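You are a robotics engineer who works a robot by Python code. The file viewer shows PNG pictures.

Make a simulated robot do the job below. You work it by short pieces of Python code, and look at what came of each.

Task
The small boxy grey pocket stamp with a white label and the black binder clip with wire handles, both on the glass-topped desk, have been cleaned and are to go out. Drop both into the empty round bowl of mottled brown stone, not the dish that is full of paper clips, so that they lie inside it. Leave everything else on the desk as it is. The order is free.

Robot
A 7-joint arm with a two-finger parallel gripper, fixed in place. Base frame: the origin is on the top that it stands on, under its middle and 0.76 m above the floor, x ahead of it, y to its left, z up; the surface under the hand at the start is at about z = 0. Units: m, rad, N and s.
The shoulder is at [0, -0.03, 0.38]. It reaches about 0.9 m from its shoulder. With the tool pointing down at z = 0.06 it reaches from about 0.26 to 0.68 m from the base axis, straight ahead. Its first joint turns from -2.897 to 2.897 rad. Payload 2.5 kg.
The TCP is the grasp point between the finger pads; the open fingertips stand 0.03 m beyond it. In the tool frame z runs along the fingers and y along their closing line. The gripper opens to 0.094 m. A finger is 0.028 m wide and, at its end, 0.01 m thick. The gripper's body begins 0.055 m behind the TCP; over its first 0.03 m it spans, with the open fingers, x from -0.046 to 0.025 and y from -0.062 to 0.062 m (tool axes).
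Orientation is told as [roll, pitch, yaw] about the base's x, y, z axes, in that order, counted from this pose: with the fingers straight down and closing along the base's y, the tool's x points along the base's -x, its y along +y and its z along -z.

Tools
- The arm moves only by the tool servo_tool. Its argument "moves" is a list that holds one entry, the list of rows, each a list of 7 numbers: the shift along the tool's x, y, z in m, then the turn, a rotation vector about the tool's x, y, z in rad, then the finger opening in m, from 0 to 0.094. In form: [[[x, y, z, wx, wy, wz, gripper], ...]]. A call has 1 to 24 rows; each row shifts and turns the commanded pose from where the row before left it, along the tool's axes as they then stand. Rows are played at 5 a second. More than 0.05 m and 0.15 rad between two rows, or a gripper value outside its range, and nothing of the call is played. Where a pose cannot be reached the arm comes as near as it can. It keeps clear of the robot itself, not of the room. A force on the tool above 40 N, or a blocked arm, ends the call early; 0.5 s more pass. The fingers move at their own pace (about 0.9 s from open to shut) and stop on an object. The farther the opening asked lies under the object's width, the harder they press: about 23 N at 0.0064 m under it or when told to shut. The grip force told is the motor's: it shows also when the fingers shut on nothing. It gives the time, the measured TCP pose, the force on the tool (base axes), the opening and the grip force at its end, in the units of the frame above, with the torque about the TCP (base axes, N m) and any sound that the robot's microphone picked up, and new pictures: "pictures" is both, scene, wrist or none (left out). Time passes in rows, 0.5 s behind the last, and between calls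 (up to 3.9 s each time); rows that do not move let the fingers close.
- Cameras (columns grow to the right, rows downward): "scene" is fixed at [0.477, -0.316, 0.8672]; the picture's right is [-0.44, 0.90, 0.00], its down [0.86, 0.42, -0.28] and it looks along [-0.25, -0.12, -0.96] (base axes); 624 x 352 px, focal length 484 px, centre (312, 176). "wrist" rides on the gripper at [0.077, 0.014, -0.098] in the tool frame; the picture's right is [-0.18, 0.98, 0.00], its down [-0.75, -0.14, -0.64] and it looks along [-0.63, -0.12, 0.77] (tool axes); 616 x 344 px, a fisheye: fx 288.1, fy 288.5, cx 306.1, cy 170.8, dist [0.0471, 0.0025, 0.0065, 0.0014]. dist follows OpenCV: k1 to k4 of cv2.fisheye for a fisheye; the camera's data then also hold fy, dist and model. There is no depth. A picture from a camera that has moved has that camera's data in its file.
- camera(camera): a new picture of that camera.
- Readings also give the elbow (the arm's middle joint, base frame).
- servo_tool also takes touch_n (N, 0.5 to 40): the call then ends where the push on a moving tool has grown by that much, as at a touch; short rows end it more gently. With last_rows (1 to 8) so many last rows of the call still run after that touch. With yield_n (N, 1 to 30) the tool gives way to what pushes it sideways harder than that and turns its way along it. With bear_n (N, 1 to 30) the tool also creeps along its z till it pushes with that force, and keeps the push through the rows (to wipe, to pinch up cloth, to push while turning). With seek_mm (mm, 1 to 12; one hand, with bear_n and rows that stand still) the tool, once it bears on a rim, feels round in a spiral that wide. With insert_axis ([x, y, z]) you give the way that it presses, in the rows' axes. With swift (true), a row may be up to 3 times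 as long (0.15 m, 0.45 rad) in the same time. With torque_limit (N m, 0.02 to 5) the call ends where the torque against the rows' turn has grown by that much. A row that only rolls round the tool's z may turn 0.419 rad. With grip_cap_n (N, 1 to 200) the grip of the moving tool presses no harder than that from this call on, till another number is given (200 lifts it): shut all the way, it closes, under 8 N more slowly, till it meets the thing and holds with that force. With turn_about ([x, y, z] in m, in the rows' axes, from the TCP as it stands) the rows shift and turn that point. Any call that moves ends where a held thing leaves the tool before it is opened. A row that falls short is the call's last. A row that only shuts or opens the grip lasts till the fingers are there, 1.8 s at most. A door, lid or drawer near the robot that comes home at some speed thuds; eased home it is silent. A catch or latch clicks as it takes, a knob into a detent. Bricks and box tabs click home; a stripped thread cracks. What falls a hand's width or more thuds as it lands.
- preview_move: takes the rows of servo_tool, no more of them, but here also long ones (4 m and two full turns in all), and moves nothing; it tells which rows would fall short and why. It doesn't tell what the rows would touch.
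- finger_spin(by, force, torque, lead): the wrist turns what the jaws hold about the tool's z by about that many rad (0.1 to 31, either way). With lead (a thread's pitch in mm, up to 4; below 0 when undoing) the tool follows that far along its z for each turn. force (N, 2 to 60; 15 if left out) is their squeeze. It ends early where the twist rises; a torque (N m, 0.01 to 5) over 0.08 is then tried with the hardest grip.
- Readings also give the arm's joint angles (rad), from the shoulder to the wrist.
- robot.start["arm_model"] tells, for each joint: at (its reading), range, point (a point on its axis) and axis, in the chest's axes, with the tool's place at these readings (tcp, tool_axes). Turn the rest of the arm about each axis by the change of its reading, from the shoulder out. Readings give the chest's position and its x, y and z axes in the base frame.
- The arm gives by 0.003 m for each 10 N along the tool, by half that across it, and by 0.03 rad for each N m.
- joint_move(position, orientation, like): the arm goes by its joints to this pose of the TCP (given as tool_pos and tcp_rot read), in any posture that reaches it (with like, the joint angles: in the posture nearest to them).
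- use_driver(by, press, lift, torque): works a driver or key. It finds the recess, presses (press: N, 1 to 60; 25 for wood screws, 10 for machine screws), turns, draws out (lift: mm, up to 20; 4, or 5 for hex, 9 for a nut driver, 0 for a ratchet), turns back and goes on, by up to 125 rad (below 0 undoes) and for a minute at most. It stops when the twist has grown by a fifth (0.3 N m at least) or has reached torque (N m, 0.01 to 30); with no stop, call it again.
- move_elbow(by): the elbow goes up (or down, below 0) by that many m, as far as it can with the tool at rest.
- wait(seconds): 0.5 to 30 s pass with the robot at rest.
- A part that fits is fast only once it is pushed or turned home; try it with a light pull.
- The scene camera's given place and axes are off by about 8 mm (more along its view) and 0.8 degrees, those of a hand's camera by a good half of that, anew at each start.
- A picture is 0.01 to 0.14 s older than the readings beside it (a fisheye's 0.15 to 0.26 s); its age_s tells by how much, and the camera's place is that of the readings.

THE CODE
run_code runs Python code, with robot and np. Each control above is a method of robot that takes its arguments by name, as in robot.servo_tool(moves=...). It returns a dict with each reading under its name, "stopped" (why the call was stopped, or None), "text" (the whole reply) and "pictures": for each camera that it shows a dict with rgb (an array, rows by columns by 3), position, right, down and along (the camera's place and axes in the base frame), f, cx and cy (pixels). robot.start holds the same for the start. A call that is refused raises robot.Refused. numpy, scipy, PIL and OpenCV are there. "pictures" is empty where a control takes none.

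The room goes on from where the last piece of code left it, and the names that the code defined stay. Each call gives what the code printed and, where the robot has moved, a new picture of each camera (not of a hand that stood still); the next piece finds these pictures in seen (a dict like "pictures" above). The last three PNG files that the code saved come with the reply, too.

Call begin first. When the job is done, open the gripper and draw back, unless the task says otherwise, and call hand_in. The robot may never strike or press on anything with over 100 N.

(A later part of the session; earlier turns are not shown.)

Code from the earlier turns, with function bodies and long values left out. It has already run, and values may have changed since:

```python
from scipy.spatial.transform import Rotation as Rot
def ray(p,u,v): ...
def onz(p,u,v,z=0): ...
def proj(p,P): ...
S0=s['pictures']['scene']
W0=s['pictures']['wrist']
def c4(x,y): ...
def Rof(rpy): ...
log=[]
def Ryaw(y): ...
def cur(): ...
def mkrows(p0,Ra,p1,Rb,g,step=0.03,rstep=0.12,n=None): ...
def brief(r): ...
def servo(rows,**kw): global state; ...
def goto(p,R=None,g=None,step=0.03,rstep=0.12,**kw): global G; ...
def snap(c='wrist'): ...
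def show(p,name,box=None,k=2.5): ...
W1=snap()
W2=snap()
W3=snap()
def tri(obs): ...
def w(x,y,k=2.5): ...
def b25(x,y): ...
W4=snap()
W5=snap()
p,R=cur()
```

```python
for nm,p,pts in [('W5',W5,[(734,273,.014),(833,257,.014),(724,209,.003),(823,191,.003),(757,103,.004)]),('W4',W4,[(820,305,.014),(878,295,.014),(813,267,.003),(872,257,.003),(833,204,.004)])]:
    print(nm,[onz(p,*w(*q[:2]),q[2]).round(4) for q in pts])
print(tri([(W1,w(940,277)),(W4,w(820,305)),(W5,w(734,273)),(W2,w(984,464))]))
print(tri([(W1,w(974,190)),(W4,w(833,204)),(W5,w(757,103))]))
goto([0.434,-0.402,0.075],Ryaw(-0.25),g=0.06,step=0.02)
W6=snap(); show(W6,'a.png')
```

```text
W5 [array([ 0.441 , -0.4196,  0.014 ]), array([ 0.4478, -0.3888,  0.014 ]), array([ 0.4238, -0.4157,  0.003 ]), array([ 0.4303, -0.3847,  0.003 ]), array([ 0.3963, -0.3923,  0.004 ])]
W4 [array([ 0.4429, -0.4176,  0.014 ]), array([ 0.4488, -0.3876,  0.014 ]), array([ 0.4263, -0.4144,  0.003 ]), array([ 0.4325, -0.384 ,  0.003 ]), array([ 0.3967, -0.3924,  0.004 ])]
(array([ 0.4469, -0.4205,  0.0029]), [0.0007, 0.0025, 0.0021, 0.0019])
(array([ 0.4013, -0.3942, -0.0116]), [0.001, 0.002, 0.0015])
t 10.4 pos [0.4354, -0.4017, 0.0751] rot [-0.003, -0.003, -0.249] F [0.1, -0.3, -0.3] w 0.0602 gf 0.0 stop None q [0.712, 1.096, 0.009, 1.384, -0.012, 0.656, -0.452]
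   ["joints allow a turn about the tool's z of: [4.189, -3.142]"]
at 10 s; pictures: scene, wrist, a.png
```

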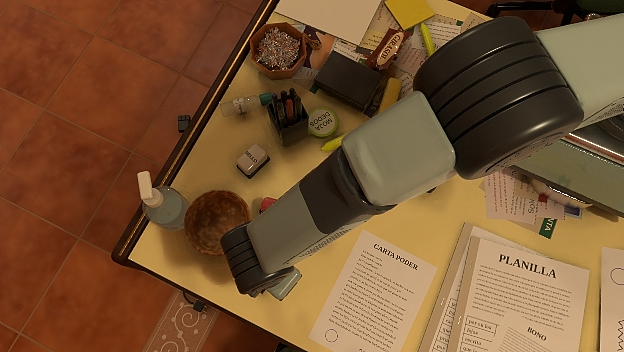

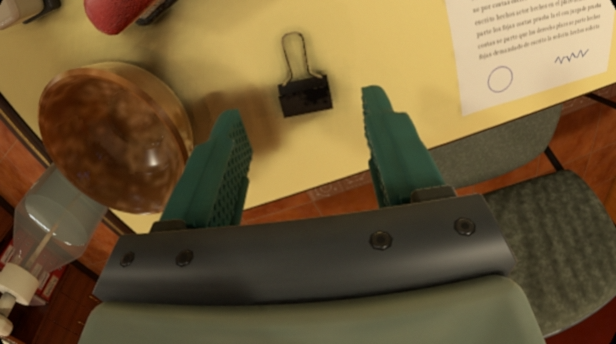

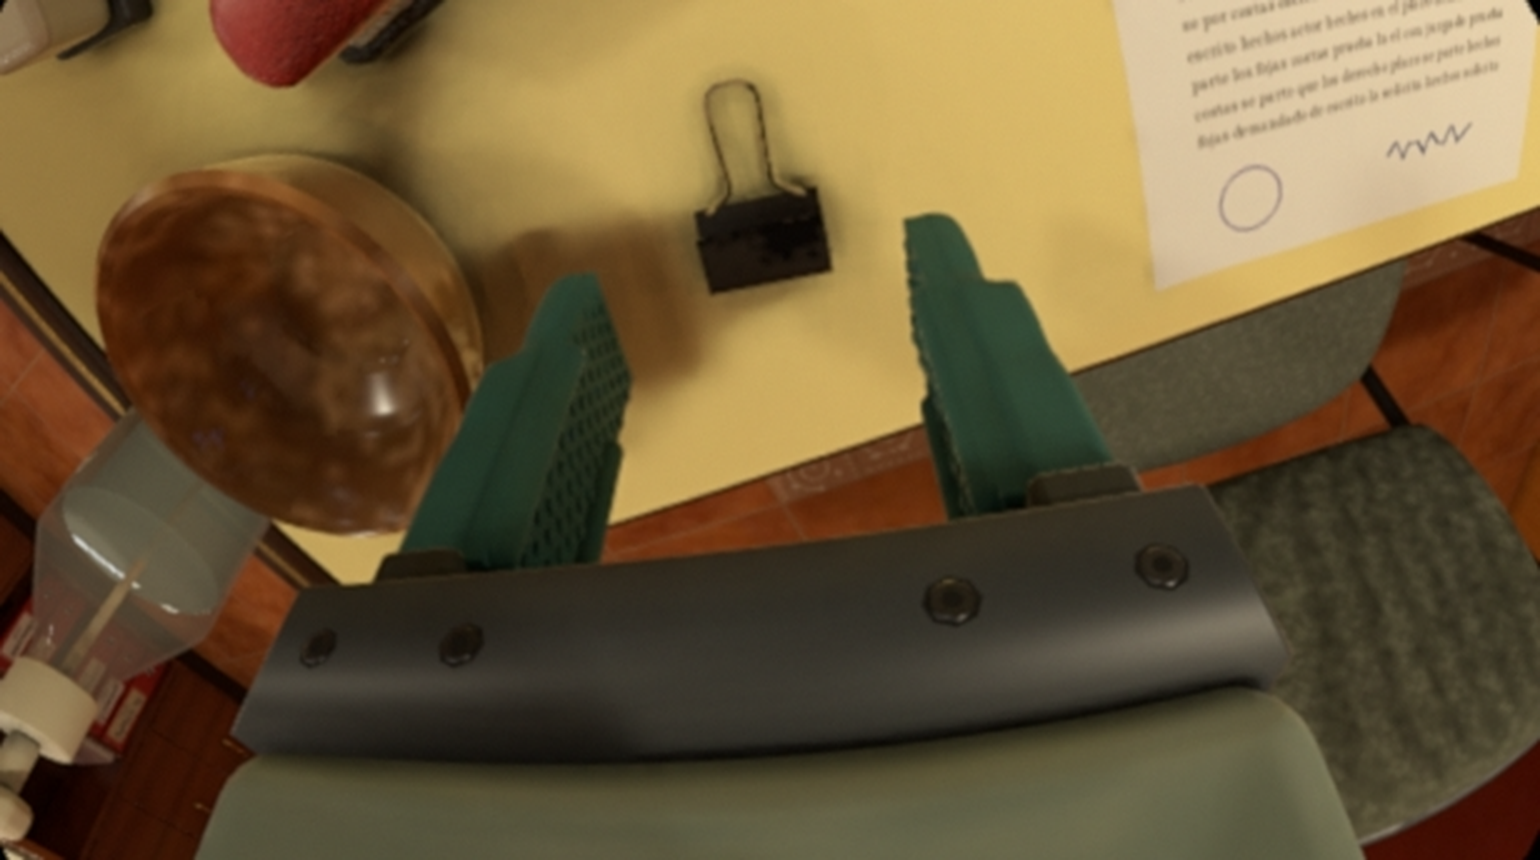

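```python
from scipy.optimize import least_squares
OBS={
'circle':[(W1,w(1165,290)),(W3,w(1243,341)),(W4,w(1098,256)),(W5,w(1184,204)),(W6,w(1251,198)),(S0,b25(828,839))],
'pBR':[(W1,w(1302,303)),(W3,w(1383,289)),(W4,w(1275,238)),(W5,w(1427,189)),(W6,w(1516,177))],
'pBL':[(W6,w(1156,291)),(S0,b25(772,847))],
'pTL':[(S0,b25(907,574)),(W2,w(1183,226)),(W3,w(1109,122)),(W0,(374.5,168))],
'pTR':[(S0,b25(1094,668)),(W2,w(1375,218)),(W3,w(1329,1))],
'desk':[(S0,c4(73,675)),(W1,w(609,420)),(W4,w(552,502))],
'sello':[(S0,c4(565,268)),(W1,w(676,4)),(W2,w(778,272)),(W3,w(725,356)),(W4,w(438,112))],
'cFL':[(W1,w(940,277)),(W4,w(820,305)),(W5,w(734,273)),(W6,w(710,294)),(W2,w(984,464))],
'cFR':[(W4,w(878,295)),(W5,w(833,257)),(W6,w(831,269))],
'cNL':[(W4,w(813,267)),(W5,w(724,209)),(W6,w(696,212))],
'cNR':[(W4,w(872,257)),(W5,w(823,191)),(W6,w(817,187))],
'cH':[(S0,c4(707,668)),(W1,w(974,190)),(W4,w(833,204)),(W5,w(757,103)),(W6,w(731,81))],
'hl':[(S0,c4(848,238)),(W2,w(964,70)),(W3,w(792,106)),(W0,(289,132))],
'blue':[(S0,c4(657,20)),(W2,w(767,178)),(W3,w(583,343))],
'red':[(S0,c4(717,45)),(W2,w(860,178)),(W3,w(640,317))],
'black':[(S0,(225+497/9-.5,75+262/9-.5)),(W2,w(835,224)),(W3,w(643,360))],
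'moja':[(S0,c4(848,127)),(W3,w(688,63)),(W0,(263,108))],
}
flat=['circle','pBR','pBL','pTL','pTR']
def corr(p,x):
    A=np.array([p['right'],p['down'],p['along']]).T
    e=x[0:6] if p.get('model')=='fisheye' else x[6:12]
    A2=A@Rot.from_rotvec(e[3:]).as_matrix()
    q=dict(p);q['position']=np.array(p['position'])+A@e[:3];q['right'],q['down'],q['along']=A2.T
    return q
pp,RR=cur()
def fingers():
    out=[]
    for p,wd,pts,st in [(W6,0.0602,[(596,276),(633,382),(905,220)],log[5][2]),(W5,0.094,[(521,291),(562,390),(991,208),(993,328)],log[4][2])]:
        P=np.array(st['tool_pos']);R=Rof(st['tcp_rot'])
        for (sx,sy),q in zip([(1,-1),(-1,-1),(1,1),(-1,1)],pts):
            out.append((p,P,R,sx,sy*wd/2,w(*q)))
    return out
def BA():
    names=list(OBS); x0=np.r_[np.zeros(12),0.,0.014,0.03,np.concatenate([tri(OBS[n])[0] for n in names])]
    F=fingers()
    def res(x):
        r=[x[0:3]/.003,x[3:6]/.006,x[6:9]/.006,x[9:12]/.01,[x[12]/.005,(x[13]-.014)/.001,(x[14]-.03)/.001]]
        for i,n in enumerate(names):
            P=x[15+3*i:18+3*i]
            for p,uv in OBS[n]: r.append((proj(corr(p,x),P)-uv)/0.8)
            if n in flat: r.append([(P[2]-x[12])/.0005])
        for p,P,R,sx,y,uv in F:
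            r.append((proj(corr(p,x),P+R@np.array([sx*x[13],y,x[14]]))-uv)/1.5)
        return np.concatenate(r)
    o=least_squares(res,x0,loss='soft_l1',x_scale=0.01)
    print('rms',np.sqrt(np.mean(o.fun**2)),o.x[:15].round(4))
    for i,n in enumerate(names): print(n,o.x[15+3*i:18+3*i].round(4))
    return o.x
X=BA()
```

```text
rms 1.4799872458344077 [ 0.0028  0.0051  0.0079  0.0146 -0.0098 -0.0019  0.0016  0.0028  0.0006
 -0.0007  0.0065  0.0024 -0.0136  0.0135  0.0298]
circle [ 0.4876 -0.2669 -0.0137]
pBR [ 0.5134 -0.1516 -0.0136]
pBL [ 0.5076 -0.3022 -0.0138]
pTL [ 0.2956 -0.2935 -0.0136]
pTR [ 0.3008 -0.1432 -0.0135]
desk [ 0.5276 -0.6528 -0.013 ]
sello [ 0.2693 -0.5353  0.0207]
cFL [ 0.4495 -0.4238 -0.0008]
cFR [ 0.4539 -0.3912  0.0044]
cNL [ 0.4245 -0.4153  0.0074]
cNR [ 0.4299 -0.3858  0.0091]
cH [ 0.4023 -0.3958 -0.0101]
hl [ 0.1888 -0.4251 -0.0078]
blue [ 0.181  -0.5224  0.1262]
red [ 0.184  -0.4927  0.1343]
black [ 0.1966 -0.5029  0.1382]
moja [ 0.1407 -0.4493  0.002 ]
at 10 s; pictures: none, as the robot has not moved
```

```python
goto([0.439,-0.4035,0.046],Ryaw(-0.22),g=0.06,step=0.015)
W7=snap(); show(W7,'a.png')
r=goto([0.439,-0.4035,0.010],Ryaw(-0.22),step=0.002,touch_n=3)
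W8=snap(); show(W8,'b.png')
```

```text
t 11.5 pos [0.439, -0.4042, 0.0472] rot [0.006, 0.002, -0.225] F [1.1, 0.4, 0.4] w 0.0602 gf 0.1 stop None q [0.716, 1.171, 0.016, 1.321, -0.017, 0.654, -0.469]
   ["joints allow a turn about the tool's z of: [4.189, -3.142]"]
t 14.2 pos [0.439, -0.404, 0.031] rot [-0.001, -0.004, -0.217] F [0.3, -0.3, 0.0] w 0.0602 gf 0.1 stop stopped in row 11: the force on the tool changed by as much as was asked; the commanded pose now lies on the row's line, as far along as the tool got q [0.714, 1.206, 0.014, 1.311, -0.021, 0.623, -0.475]
   ["joints allow a turn about the tool's z of: [4.189, -3.142]", "stopped in row 11: the force on the tool changed by as much as was asked; the commanded pose now lies on the row's line, as far along as the tool got"]
at 14 s; pictures: scene, wrist, a.png, b.png
```

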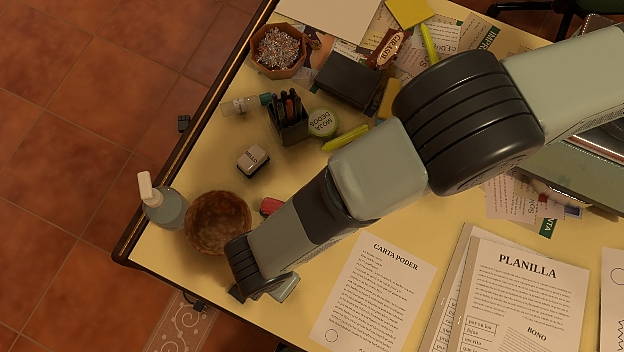

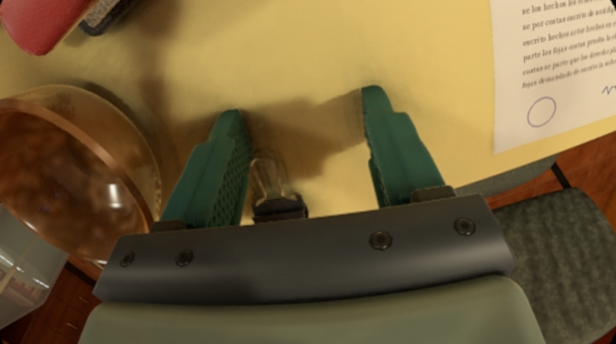

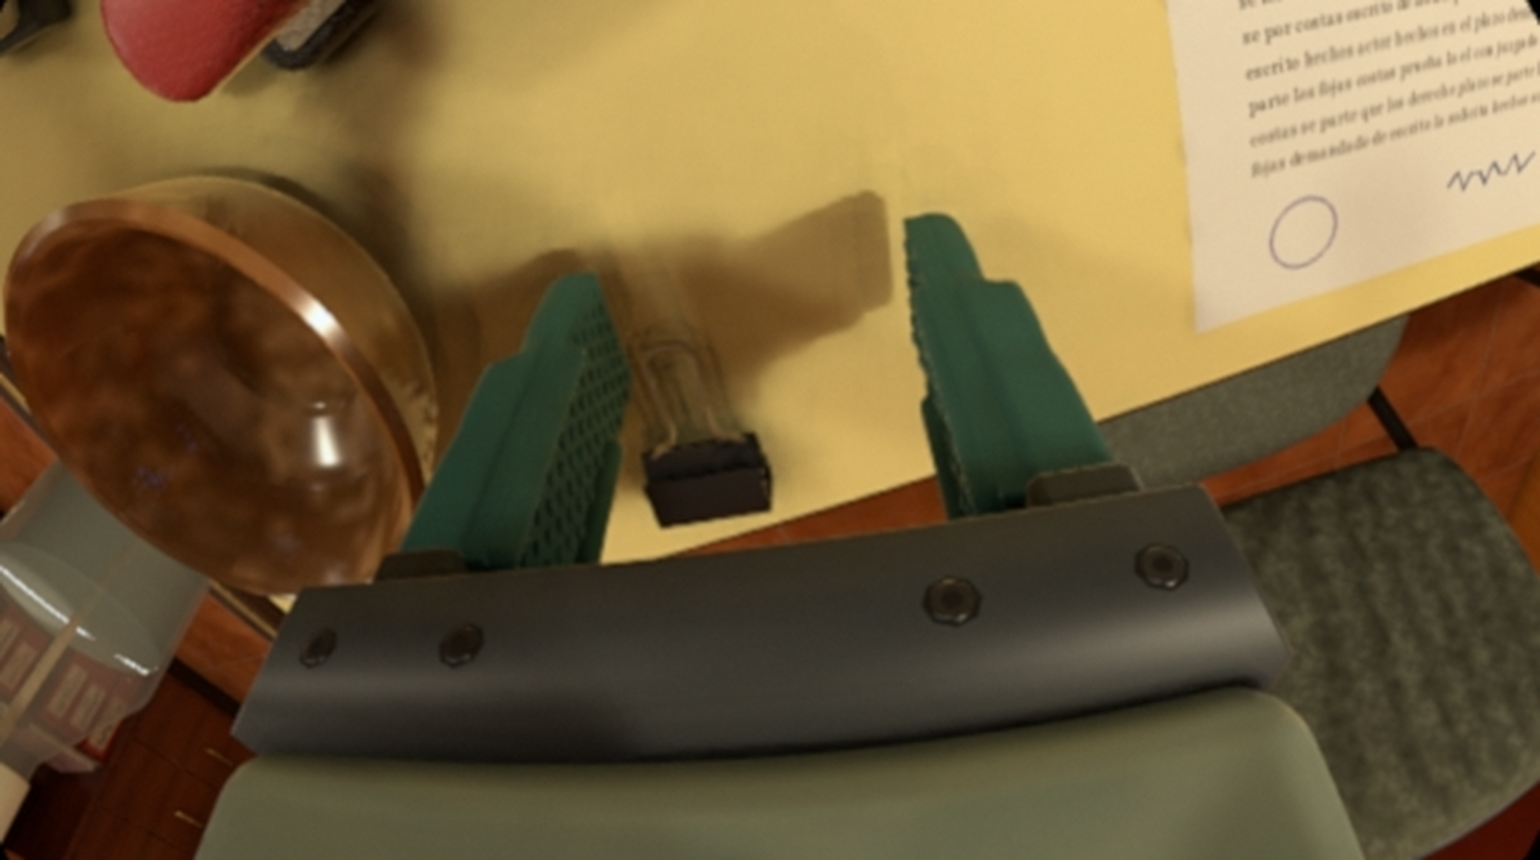

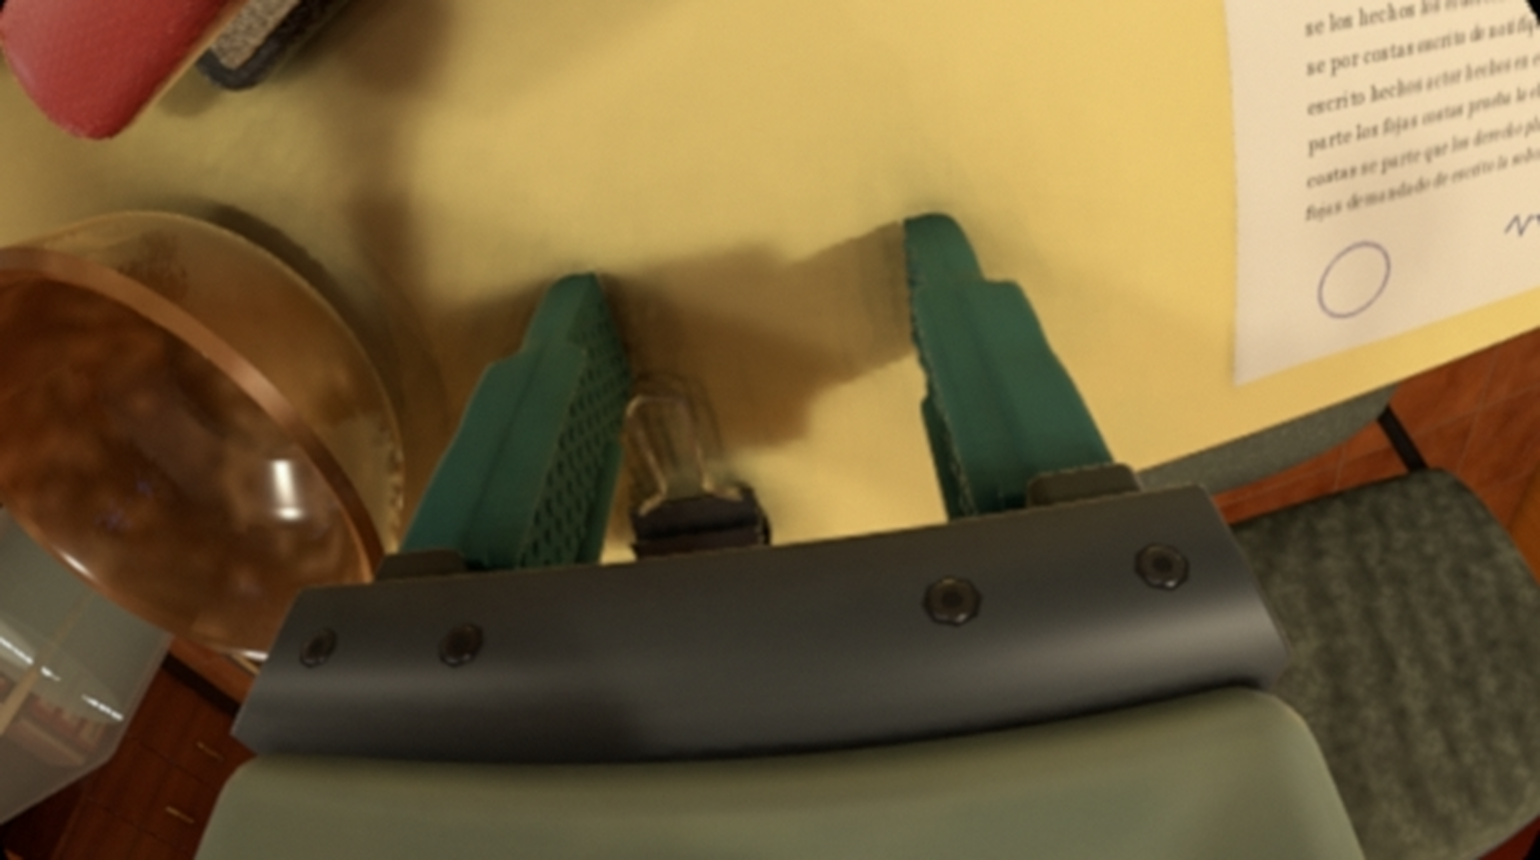

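```python
goto([0.439,-0.404,0.10],Ryaw(-0.22),step=0.012)
W9=snap(); show(W9,'a.png')
S1=snap('scene'); show(S1,'b.png',(170,200,370,340),6)
```

```text
t 15.7 pos [0.437, -0.4039, 0.0996] rot [-0.001, -0.004, -0.217] F [0.8, -1.2, 0.2] w 0.0602 gf 0.0 stop None q [0.716, 1.058, 0.016, 1.382, -0.021, 0.698, -0.475]
   ["joints allow a turn about the tool's z of: [4.189, -3.142]"]
at 16 s; pictures: scene, wrist, a.png, b.png
```

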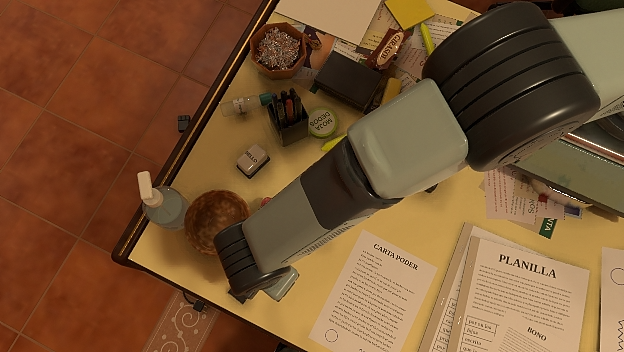

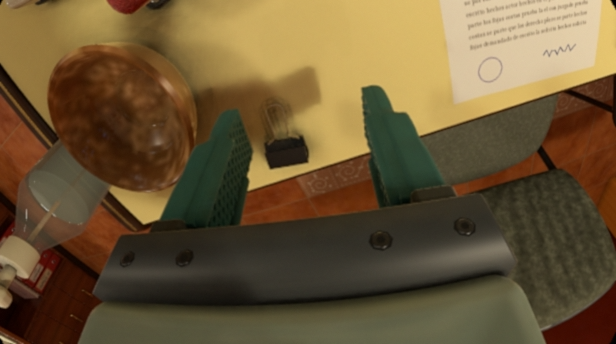

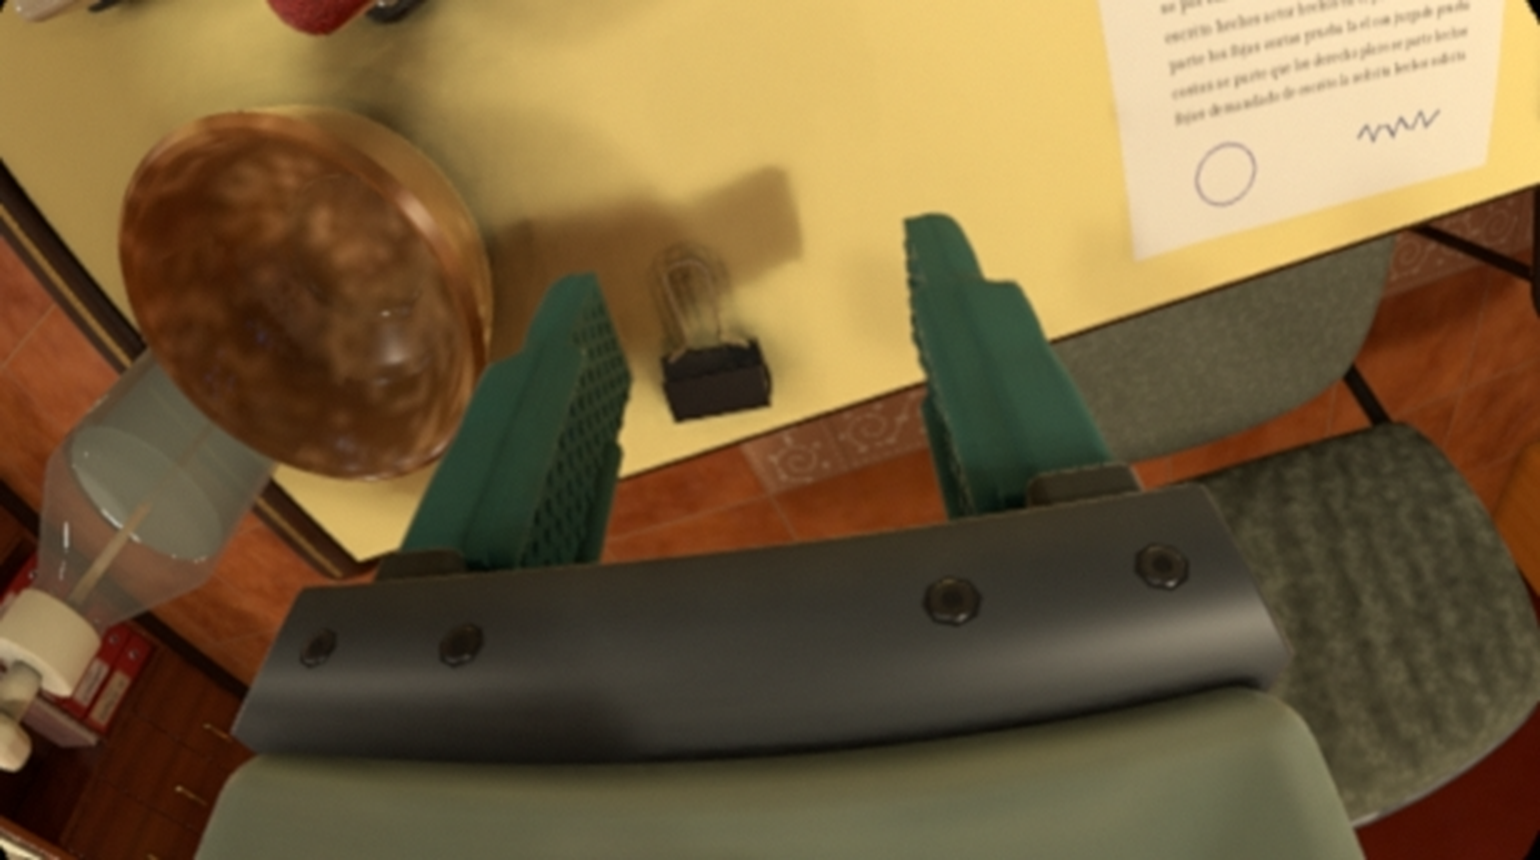

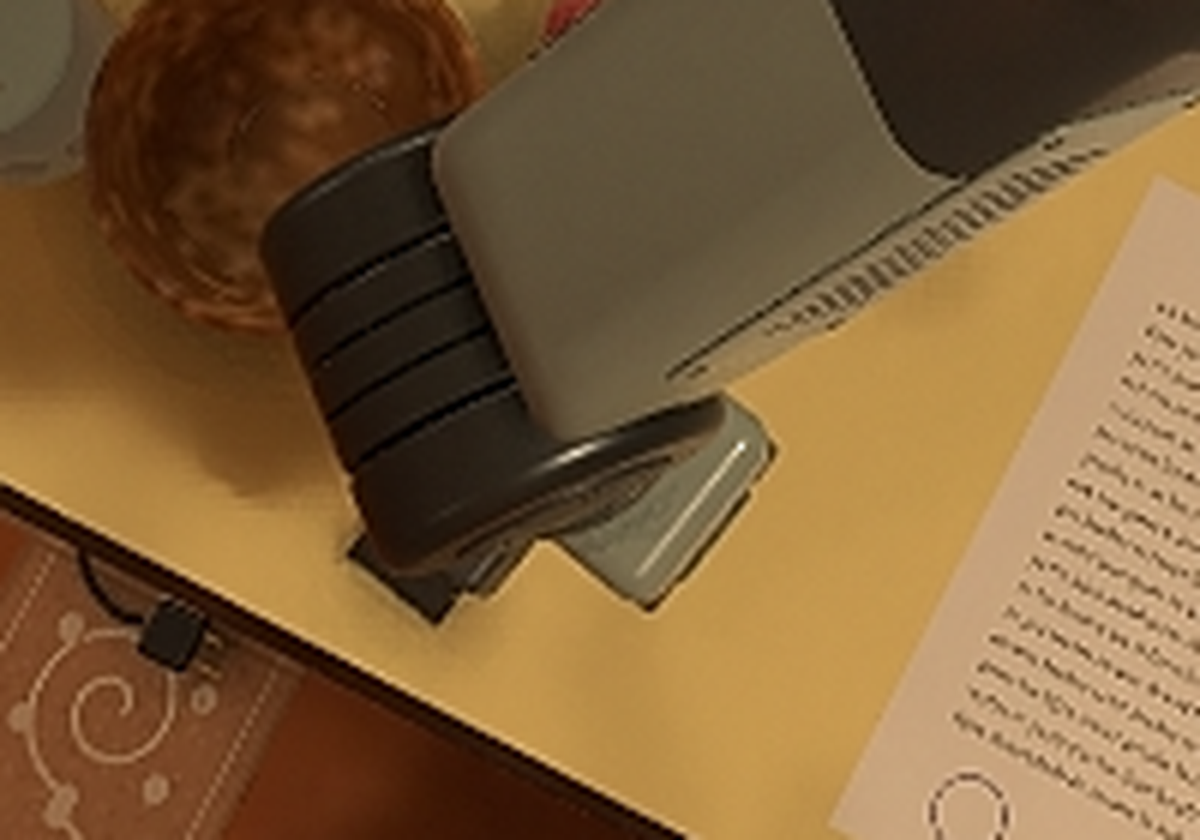

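```python
for nm,p,pts in [('W9',W9,[(673,421,.014),(771,405,.014),(661,357,.005),(759,340,.005)]),('W7',W7,[(661,526,.014),(771,510,.014),(642,454,.005),(756,433,.005)])]:
    print(nm,[onz(p,*w(*q[:2]),q[2]).round(4) for q in pts])
    print(nm,'corr',[onz(corr(p,X),*w(*q[:2]),q[2]).round(4) for q in pts])
print([onz(corr(S1,X),170+x/6-.5,200+y/6-.5,0.012).round(4) for x,y in[(346,555),(437,624)]])
goto([0.485,-0.43,0.085],Ryaw(-0.22),step=0.015)
W10=snap(); show(W10,'a.png')
```

```text
W9 [array([ 0.4938, -0.4596,  0.014 ]), array([ 0.5003, -0.4271,  0.014 ]), array([ 0.4746, -0.455 ,  0.005 ]), array([ 0.4812, -0.4231,  0.005 ])]
W9 corr [array([ 0.4966, -0.4593,  0.014 ]), array([ 0.5029, -0.4276,  0.014 ]), array([ 0.478, -0.455,  0.005]), array([ 0.4844, -0.4239,  0.005 ])]
W7 [array([ 0.4885, -0.4567,  0.014 ]), array([ 0.4946, -0.4266,  0.014 ]), array([ 0.47  , -0.4532,  0.005 ]), array([ 0.4755, -0.4225,  0.005 ])]
W7 corr [array([ 0.4911, -0.4557,  0.014 ]), array([ 0.497 , -0.4266,  0.014 ]), array([ 0.4735, -0.4526,  0.005 ]), array([ 0.4789, -0.4228,  0.005 ])]
[array([ 0.5015, -0.4588,  0.012 ]), array([ 0.5071, -0.4264,  0.012 ])]
t 16.9 pos [0.4861, -0.4302, 0.0837] rot [0.003, 0.001, -0.221] F [-0.5, -0.4, 0.1] w 0.0602 gf 0.0 stop None q [0.696, 1.229, 0.016, 1.037, -0.016, 0.88, -0.459]
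   ["joints allow a turn about the tool's z of: [3.84, -2.967]"]
at 17 s; pictures: scene, wrist, a.png
```

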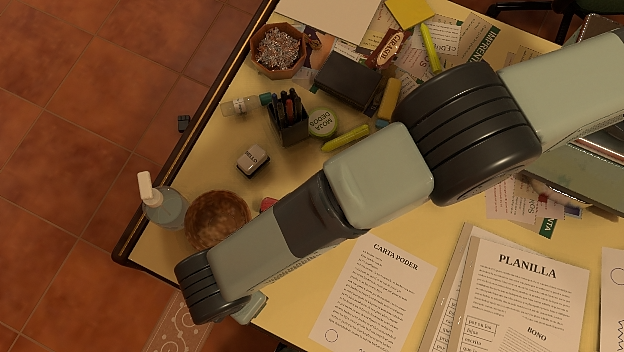

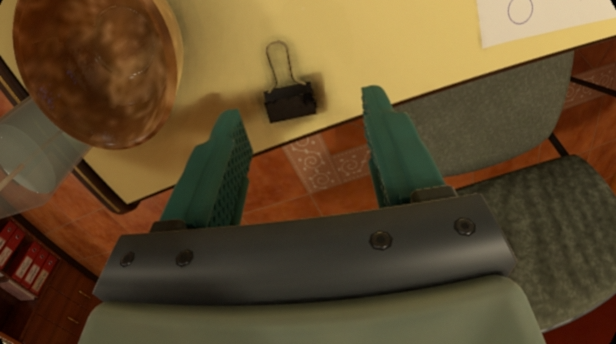

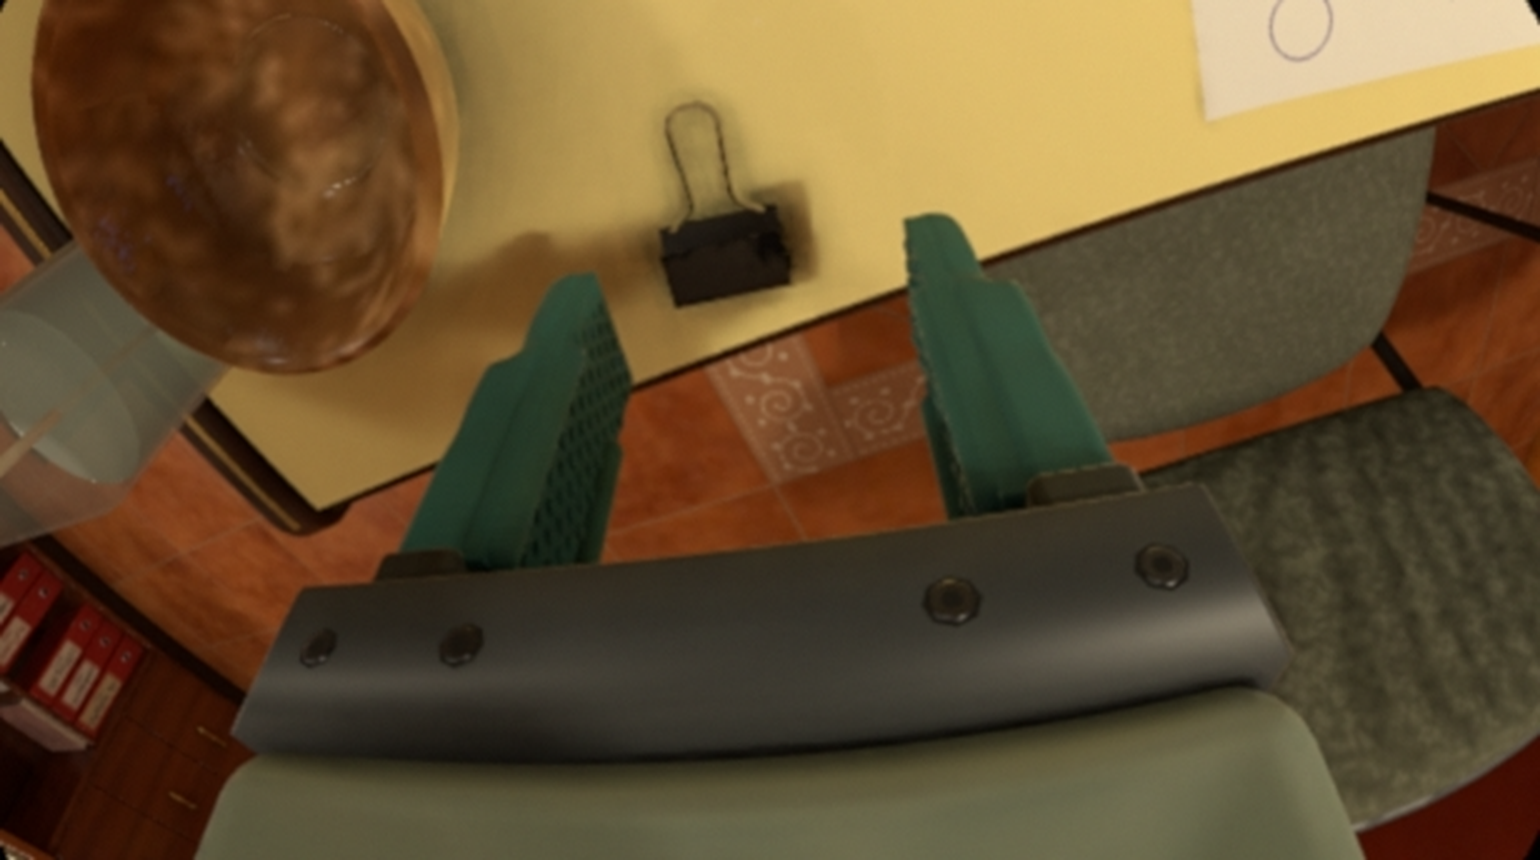

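```python
pts=[(675,307,.014),(791,282,.014),(660,230,.005),(776,205,.005)]
c=np.array([onz(corr(W10,X),*w(*q[:2]),q[2]) for q in pts]);print(c.round(4),c.mean(0))
d=c[1]+c[3]-c[0]-c[2];yaw=np.arctan2(-d[0],d[1]);print(yaw)
C=c.mean(0)
goto([C[0]+.001,C[1],0.056],Ryaw(yaw),step=0.008)
W11=snap(); show(W11,'a.png')
```

```text
[[ 0.4981 -0.4609  0.014 ]
 [ 0.5035 -0.4302  0.014 ]
 [ 0.48   -0.4571  0.005 ]
 [ 0.4859 -0.4268  0.005 ]] [ 0.49188552 -0.44376936  0.0095    ]
-0.18299539464734307
t 18.2 pos [0.4933, -0.4431, 0.0558] rot [0.006, 0.003, -0.187] F [0.5, -0.9, 0.6] w 0.0602 gf 0.1 stop None q [0.707, 1.335, 0.023, 0.892, -0.026, 0.92, -0.499]
   ["joints allow a turn about the tool's z of: [3.84, -2.793]"]
at 18 s; pictures: scene, wrist, a.png
```

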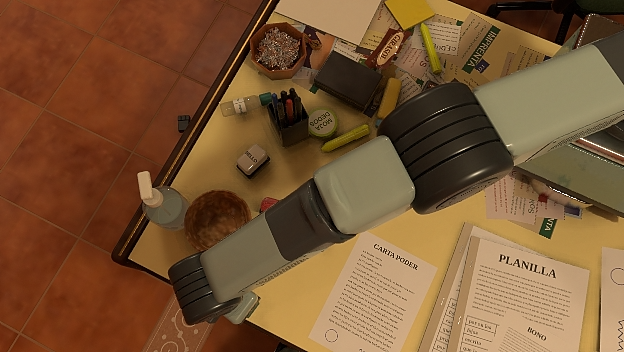

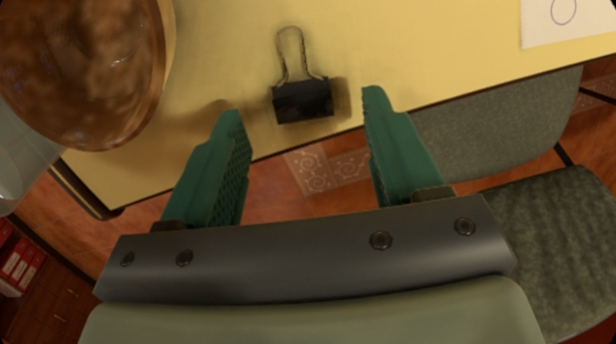

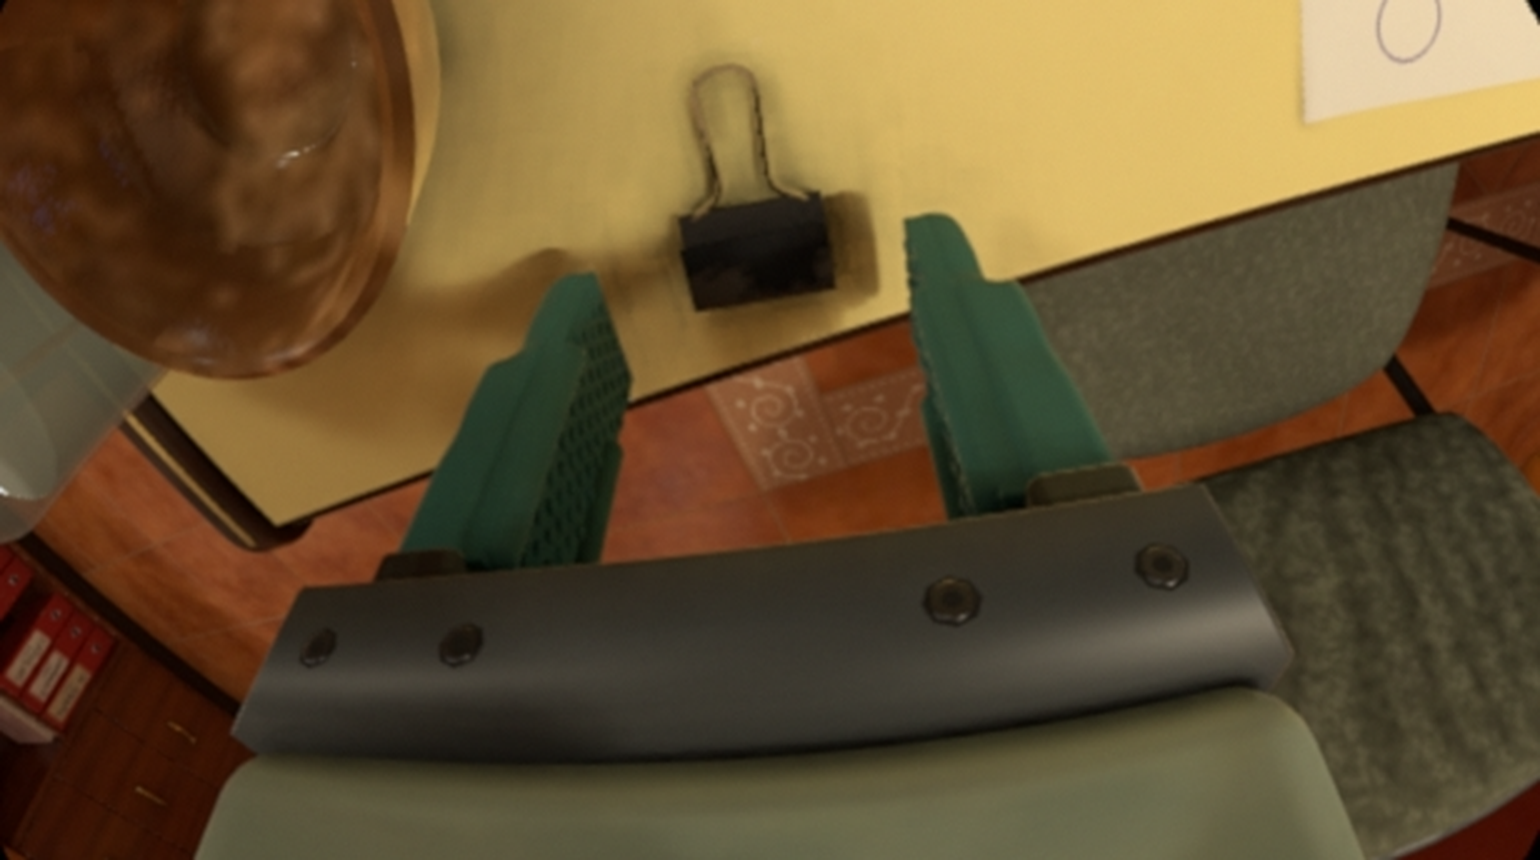

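```python
pts=[(695,311,.014),(835,287,.014),(679,217,.005),(820,191,.005)]
c=np.array([onz(corr(W11,X),*w(*q[:2]),q[2]) for q in pts]);print(c.round(4),c.mean(0))
C=c.mean(0)
goto([C[0]+.001,C[1],0.0335],Ryaw(-0.19),step=0.003,touch_n=4)
W12=snap(); show(W12,'a.png')
```

```text
[[ 0.4957 -0.4592  0.014 ]
 [ 0.5011 -0.4289  0.014 ]
 [ 0.4773 -0.4556  0.005 ]
 [ 0.4829 -0.4253  0.005 ]] [ 0.48923866 -0.44224815  0.0095    ]
t 20.1 pos [0.4888, -0.4429, 0.0338] rot [-0.003, -0.003, -0.187] F [0.3, 0.1, -0.1] w 0.0602 gf 0.1 stop None q [0.709, 1.367, 0.019, 0.892, -0.028, 0.878, -0.501]
   ["joints allow a turn about the tool's z of: [3.84, -2.793]"]
at 20 s; pictures: scene, wrist, a.png
```

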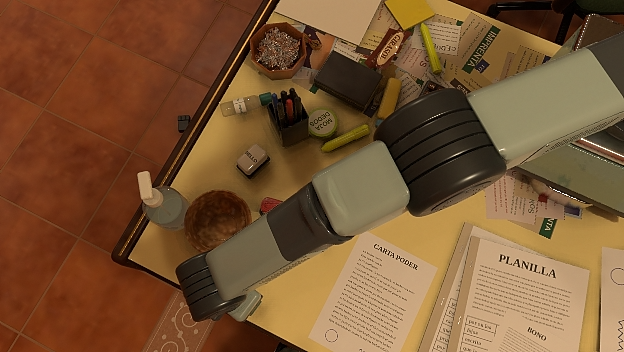

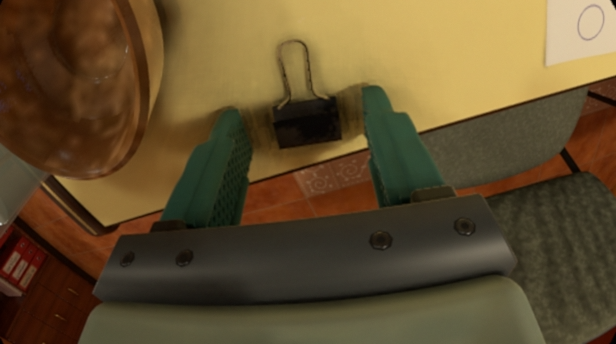

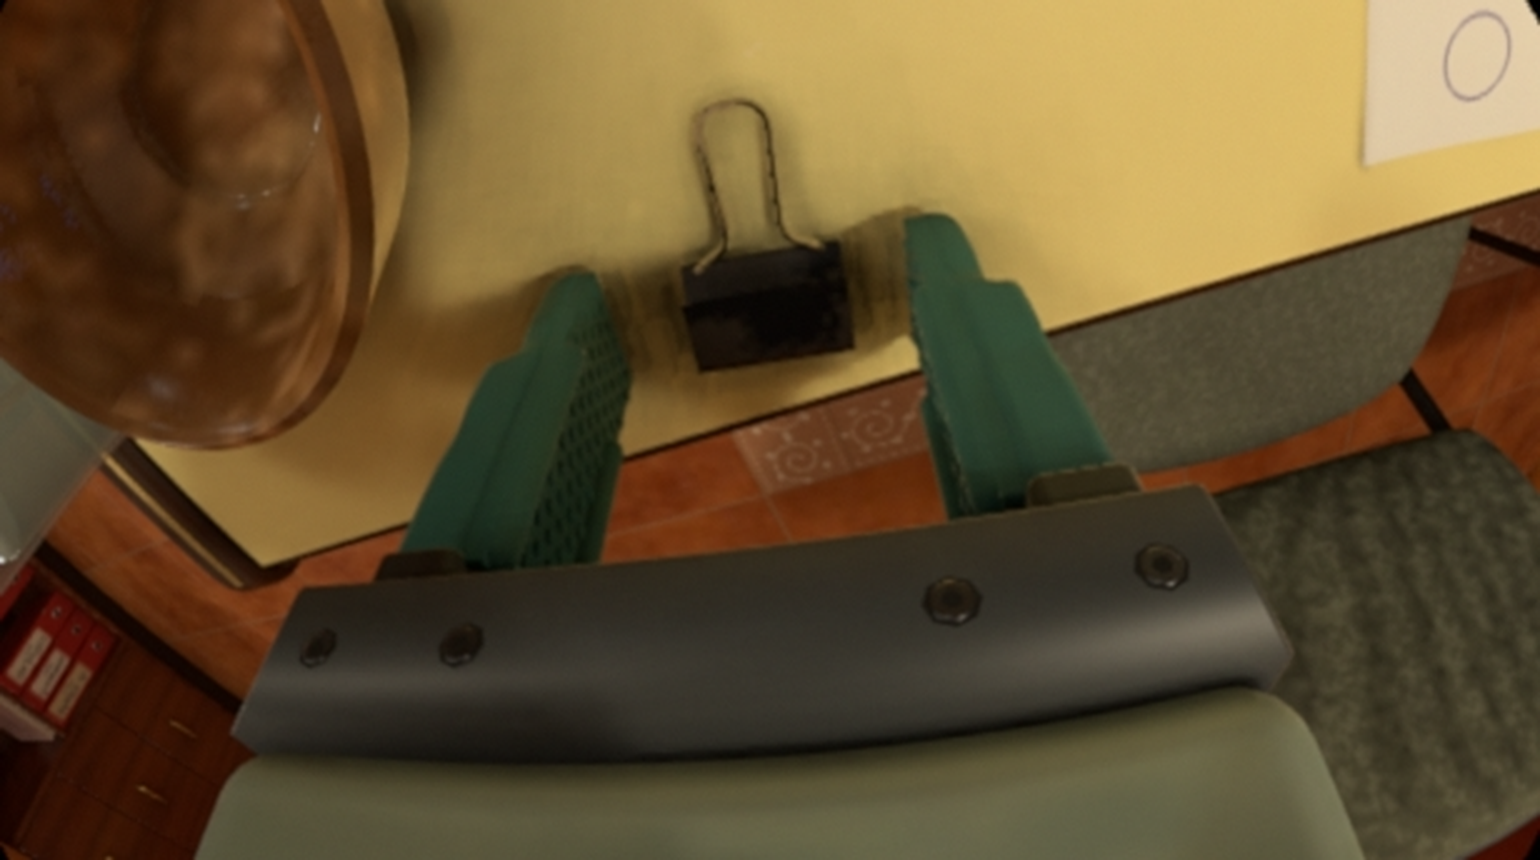

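```python
servo([[0,0,0.001,0,0,0,0.05],[0,0,0,0,0,0,0.04]],grip_cap_n=12)
G=0.0
r=servo([[0,0,0,0,0,0,0.0]]*3,grip_cap_n=12)
if r['gripper_width']>0.02:
    p,R=cur()
    goto(p+[0,0,0.02],step=0.005)
show(snap(),'a.png')
```

```text
t 21.5 pos [0.4896, -0.4426, 0.0331] rot [-0.003, -0.004, -0.187] F [-0.3, -0.7, -0.3] w 0.0398 gf 0.1 stop None q [0.709, 1.37, 0.019, 0.89, -0.028, 0.878, -0.501]
   ["joints allow a turn about the tool's z of: [3.84, -2.793]"]
t 23.3 pos [0.4896, -0.4426, 0.0332] rot [-0.003, -0.003, -0.187] F [-0.5, 0.8, -0.6] w 0.031 gf 11.2 stop None q [0.709, 1.37, 0.019, 0.89, -0.028, 0.878, -0.501]
   ['mean force: [0.02, 0.1, 0.06]', "joints allow a turn about the tool's z of: [3.84, -2.793]"]
t 24.4 pos [0.4899, -0.4426, 0.0519] rot [-0.003, -0.003, -0.187] F [-0.3, 0.4, 0.8] w 0.031 gf 10.5 stop None q [0.709, 1.326, 0.019, 0.923, -0.026, 0.888, -0.501]
   ["joints allow a turn about the tool's z of: [3.84, -2.793]"]
at 24 s; pictures: scene, wrist, a.png
```

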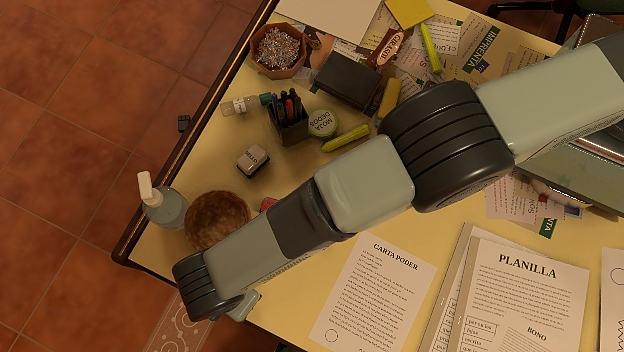

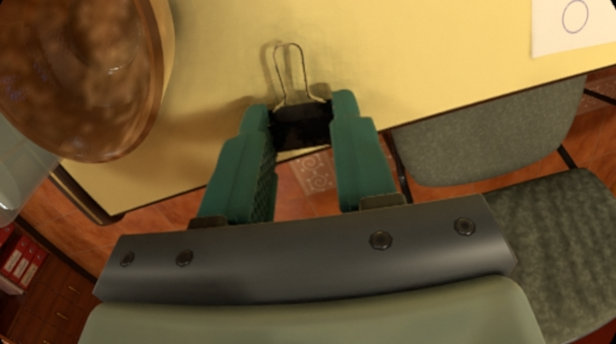

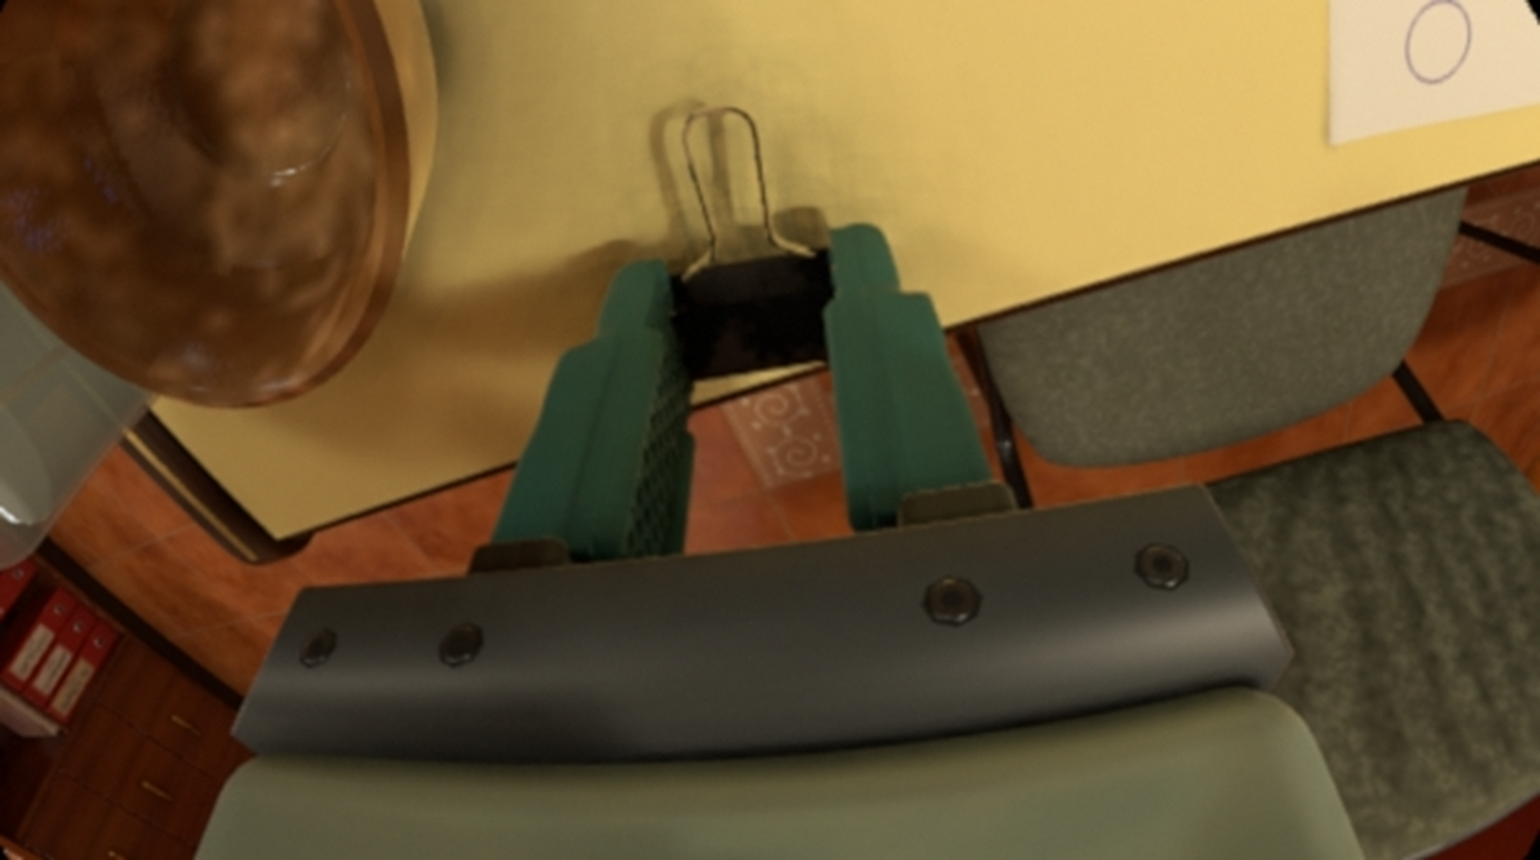

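```python
rim=[(W1,[w(636,255),w(862,258),w(755,357),w(670,325),w(835,320)]),(W5,[w(208,275),w(235,365),w(310,440),w(245,185)]),(W6,[w(97,290),w(360,533),w(200,490),w(130,400),w(200,170),w(385,260)]),(W9,[w(121,245),w(370,478),w(200,415),w(250,110),w(425,205)]),(W10,[w(33,90),w(290,372),w(130,305)]),(W4,[w(610,432),w(709,350)]),(S0,[c4(298,530),c4(568,520),c4(430,397),c4(432,664)])]
def rr(x,XX):
    return np.array([np.linalg.norm(onz(corr(p,XX),*q,x[2])[:2]-x[:2])-x[3] for p,qs in rim for q in qs])
for XX in (X*0,X):
    o=least_squares(rr,[0.4,-0.53,0.04,0.055],args=(XX,));print(o.x.round(4),np.abs(o.fun).max())
B=o.x
def tric(obs): return tri([(corr(p,X),q) for p,q in obs])
print('collar',tric([(S0,c4(175,430)),(W1,w(570,412)),(W5,w(128,625)),(W9,w(42,650))]))
print('pump head',tric([(S0,c4(148,425)),(W1,w(553,468)),(W5,w(105,715))]))
print('liquid',tric([(S0,c4(228,468)),(W1,w(592,335)),(W5,w(215,487)),(W9,w(145,495))]))
print('nozzle',onz(corr(S0,X),*c4(133,328),0.16))
p,R=cur()
goto([p[0],p[1],0.13],step=0.02)
goto([0.44,-0.47,0.21],Ryaw(-0.75),step=0.02)
goto([0.402,-0.51,0.21],Ryaw(-1.3),step=0.02)
W13=snap();show(W13,'a.png')
```

```text
[ 0.3983 -0.528   0.0431  0.0595] 0.008424454076463875
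[ 0.4016 -0.5266  0.0433  0.058 ] 0.008279707750697182
collar (array([ 0.419 , -0.612 ,  0.1263]), [0.002, 0.003, 0.0015, 0.0031])
pump head (array([ 0.426 , -0.6141,  0.152 ]), [0.0011, 0.0014, 0.0013])
liquid (array([ 0.4172, -0.6114,  0.0649]), [0.0037, 0.0032, 0.0013, 0.0033])
nozzle [ 0.39579096 -0.63447367  0.16      ]
t 25.7 pos [0.4902, -0.4431, 0.1303] rot [-0.003, -0.004, -0.187] F [0.6, 0.0, 0.6] w 0.031 gf 10.2 stop None q [0.709, 1.169, 0.021, 1.004, -0.024, 0.965, -0.501]
   ["joints allow a turn about the tool's z of: [3.84, -2.793]"]
t 27.2 pos [0.4396, -0.4692, 0.2116] rot [-0.009, 0.004, -0.749] F [-0.6, -0.3, -0.4] w 0.031 gf 10.9 stop None q [0.728, 0.986, -0.105, 1.129, 0.091, 1.035, -0.084]
   ["joints allow a turn about the tool's z of: [3.491, -3.316]"]
t 28.6 pos [0.4034, -0.5108, 0.2093] rot [0.008, 0.003, -1.306] F [-0.2, -0.1, 0.7] w 0.031 gf 10.7 stop None q [0.771, 1.011, -0.215, 1.098, 0.218, 1.052, 0.311]
   ["joints allow a turn about the tool's z of: [2.967, -3.84]"]
at 29 s; pictures: scene, wrist, a.png
```

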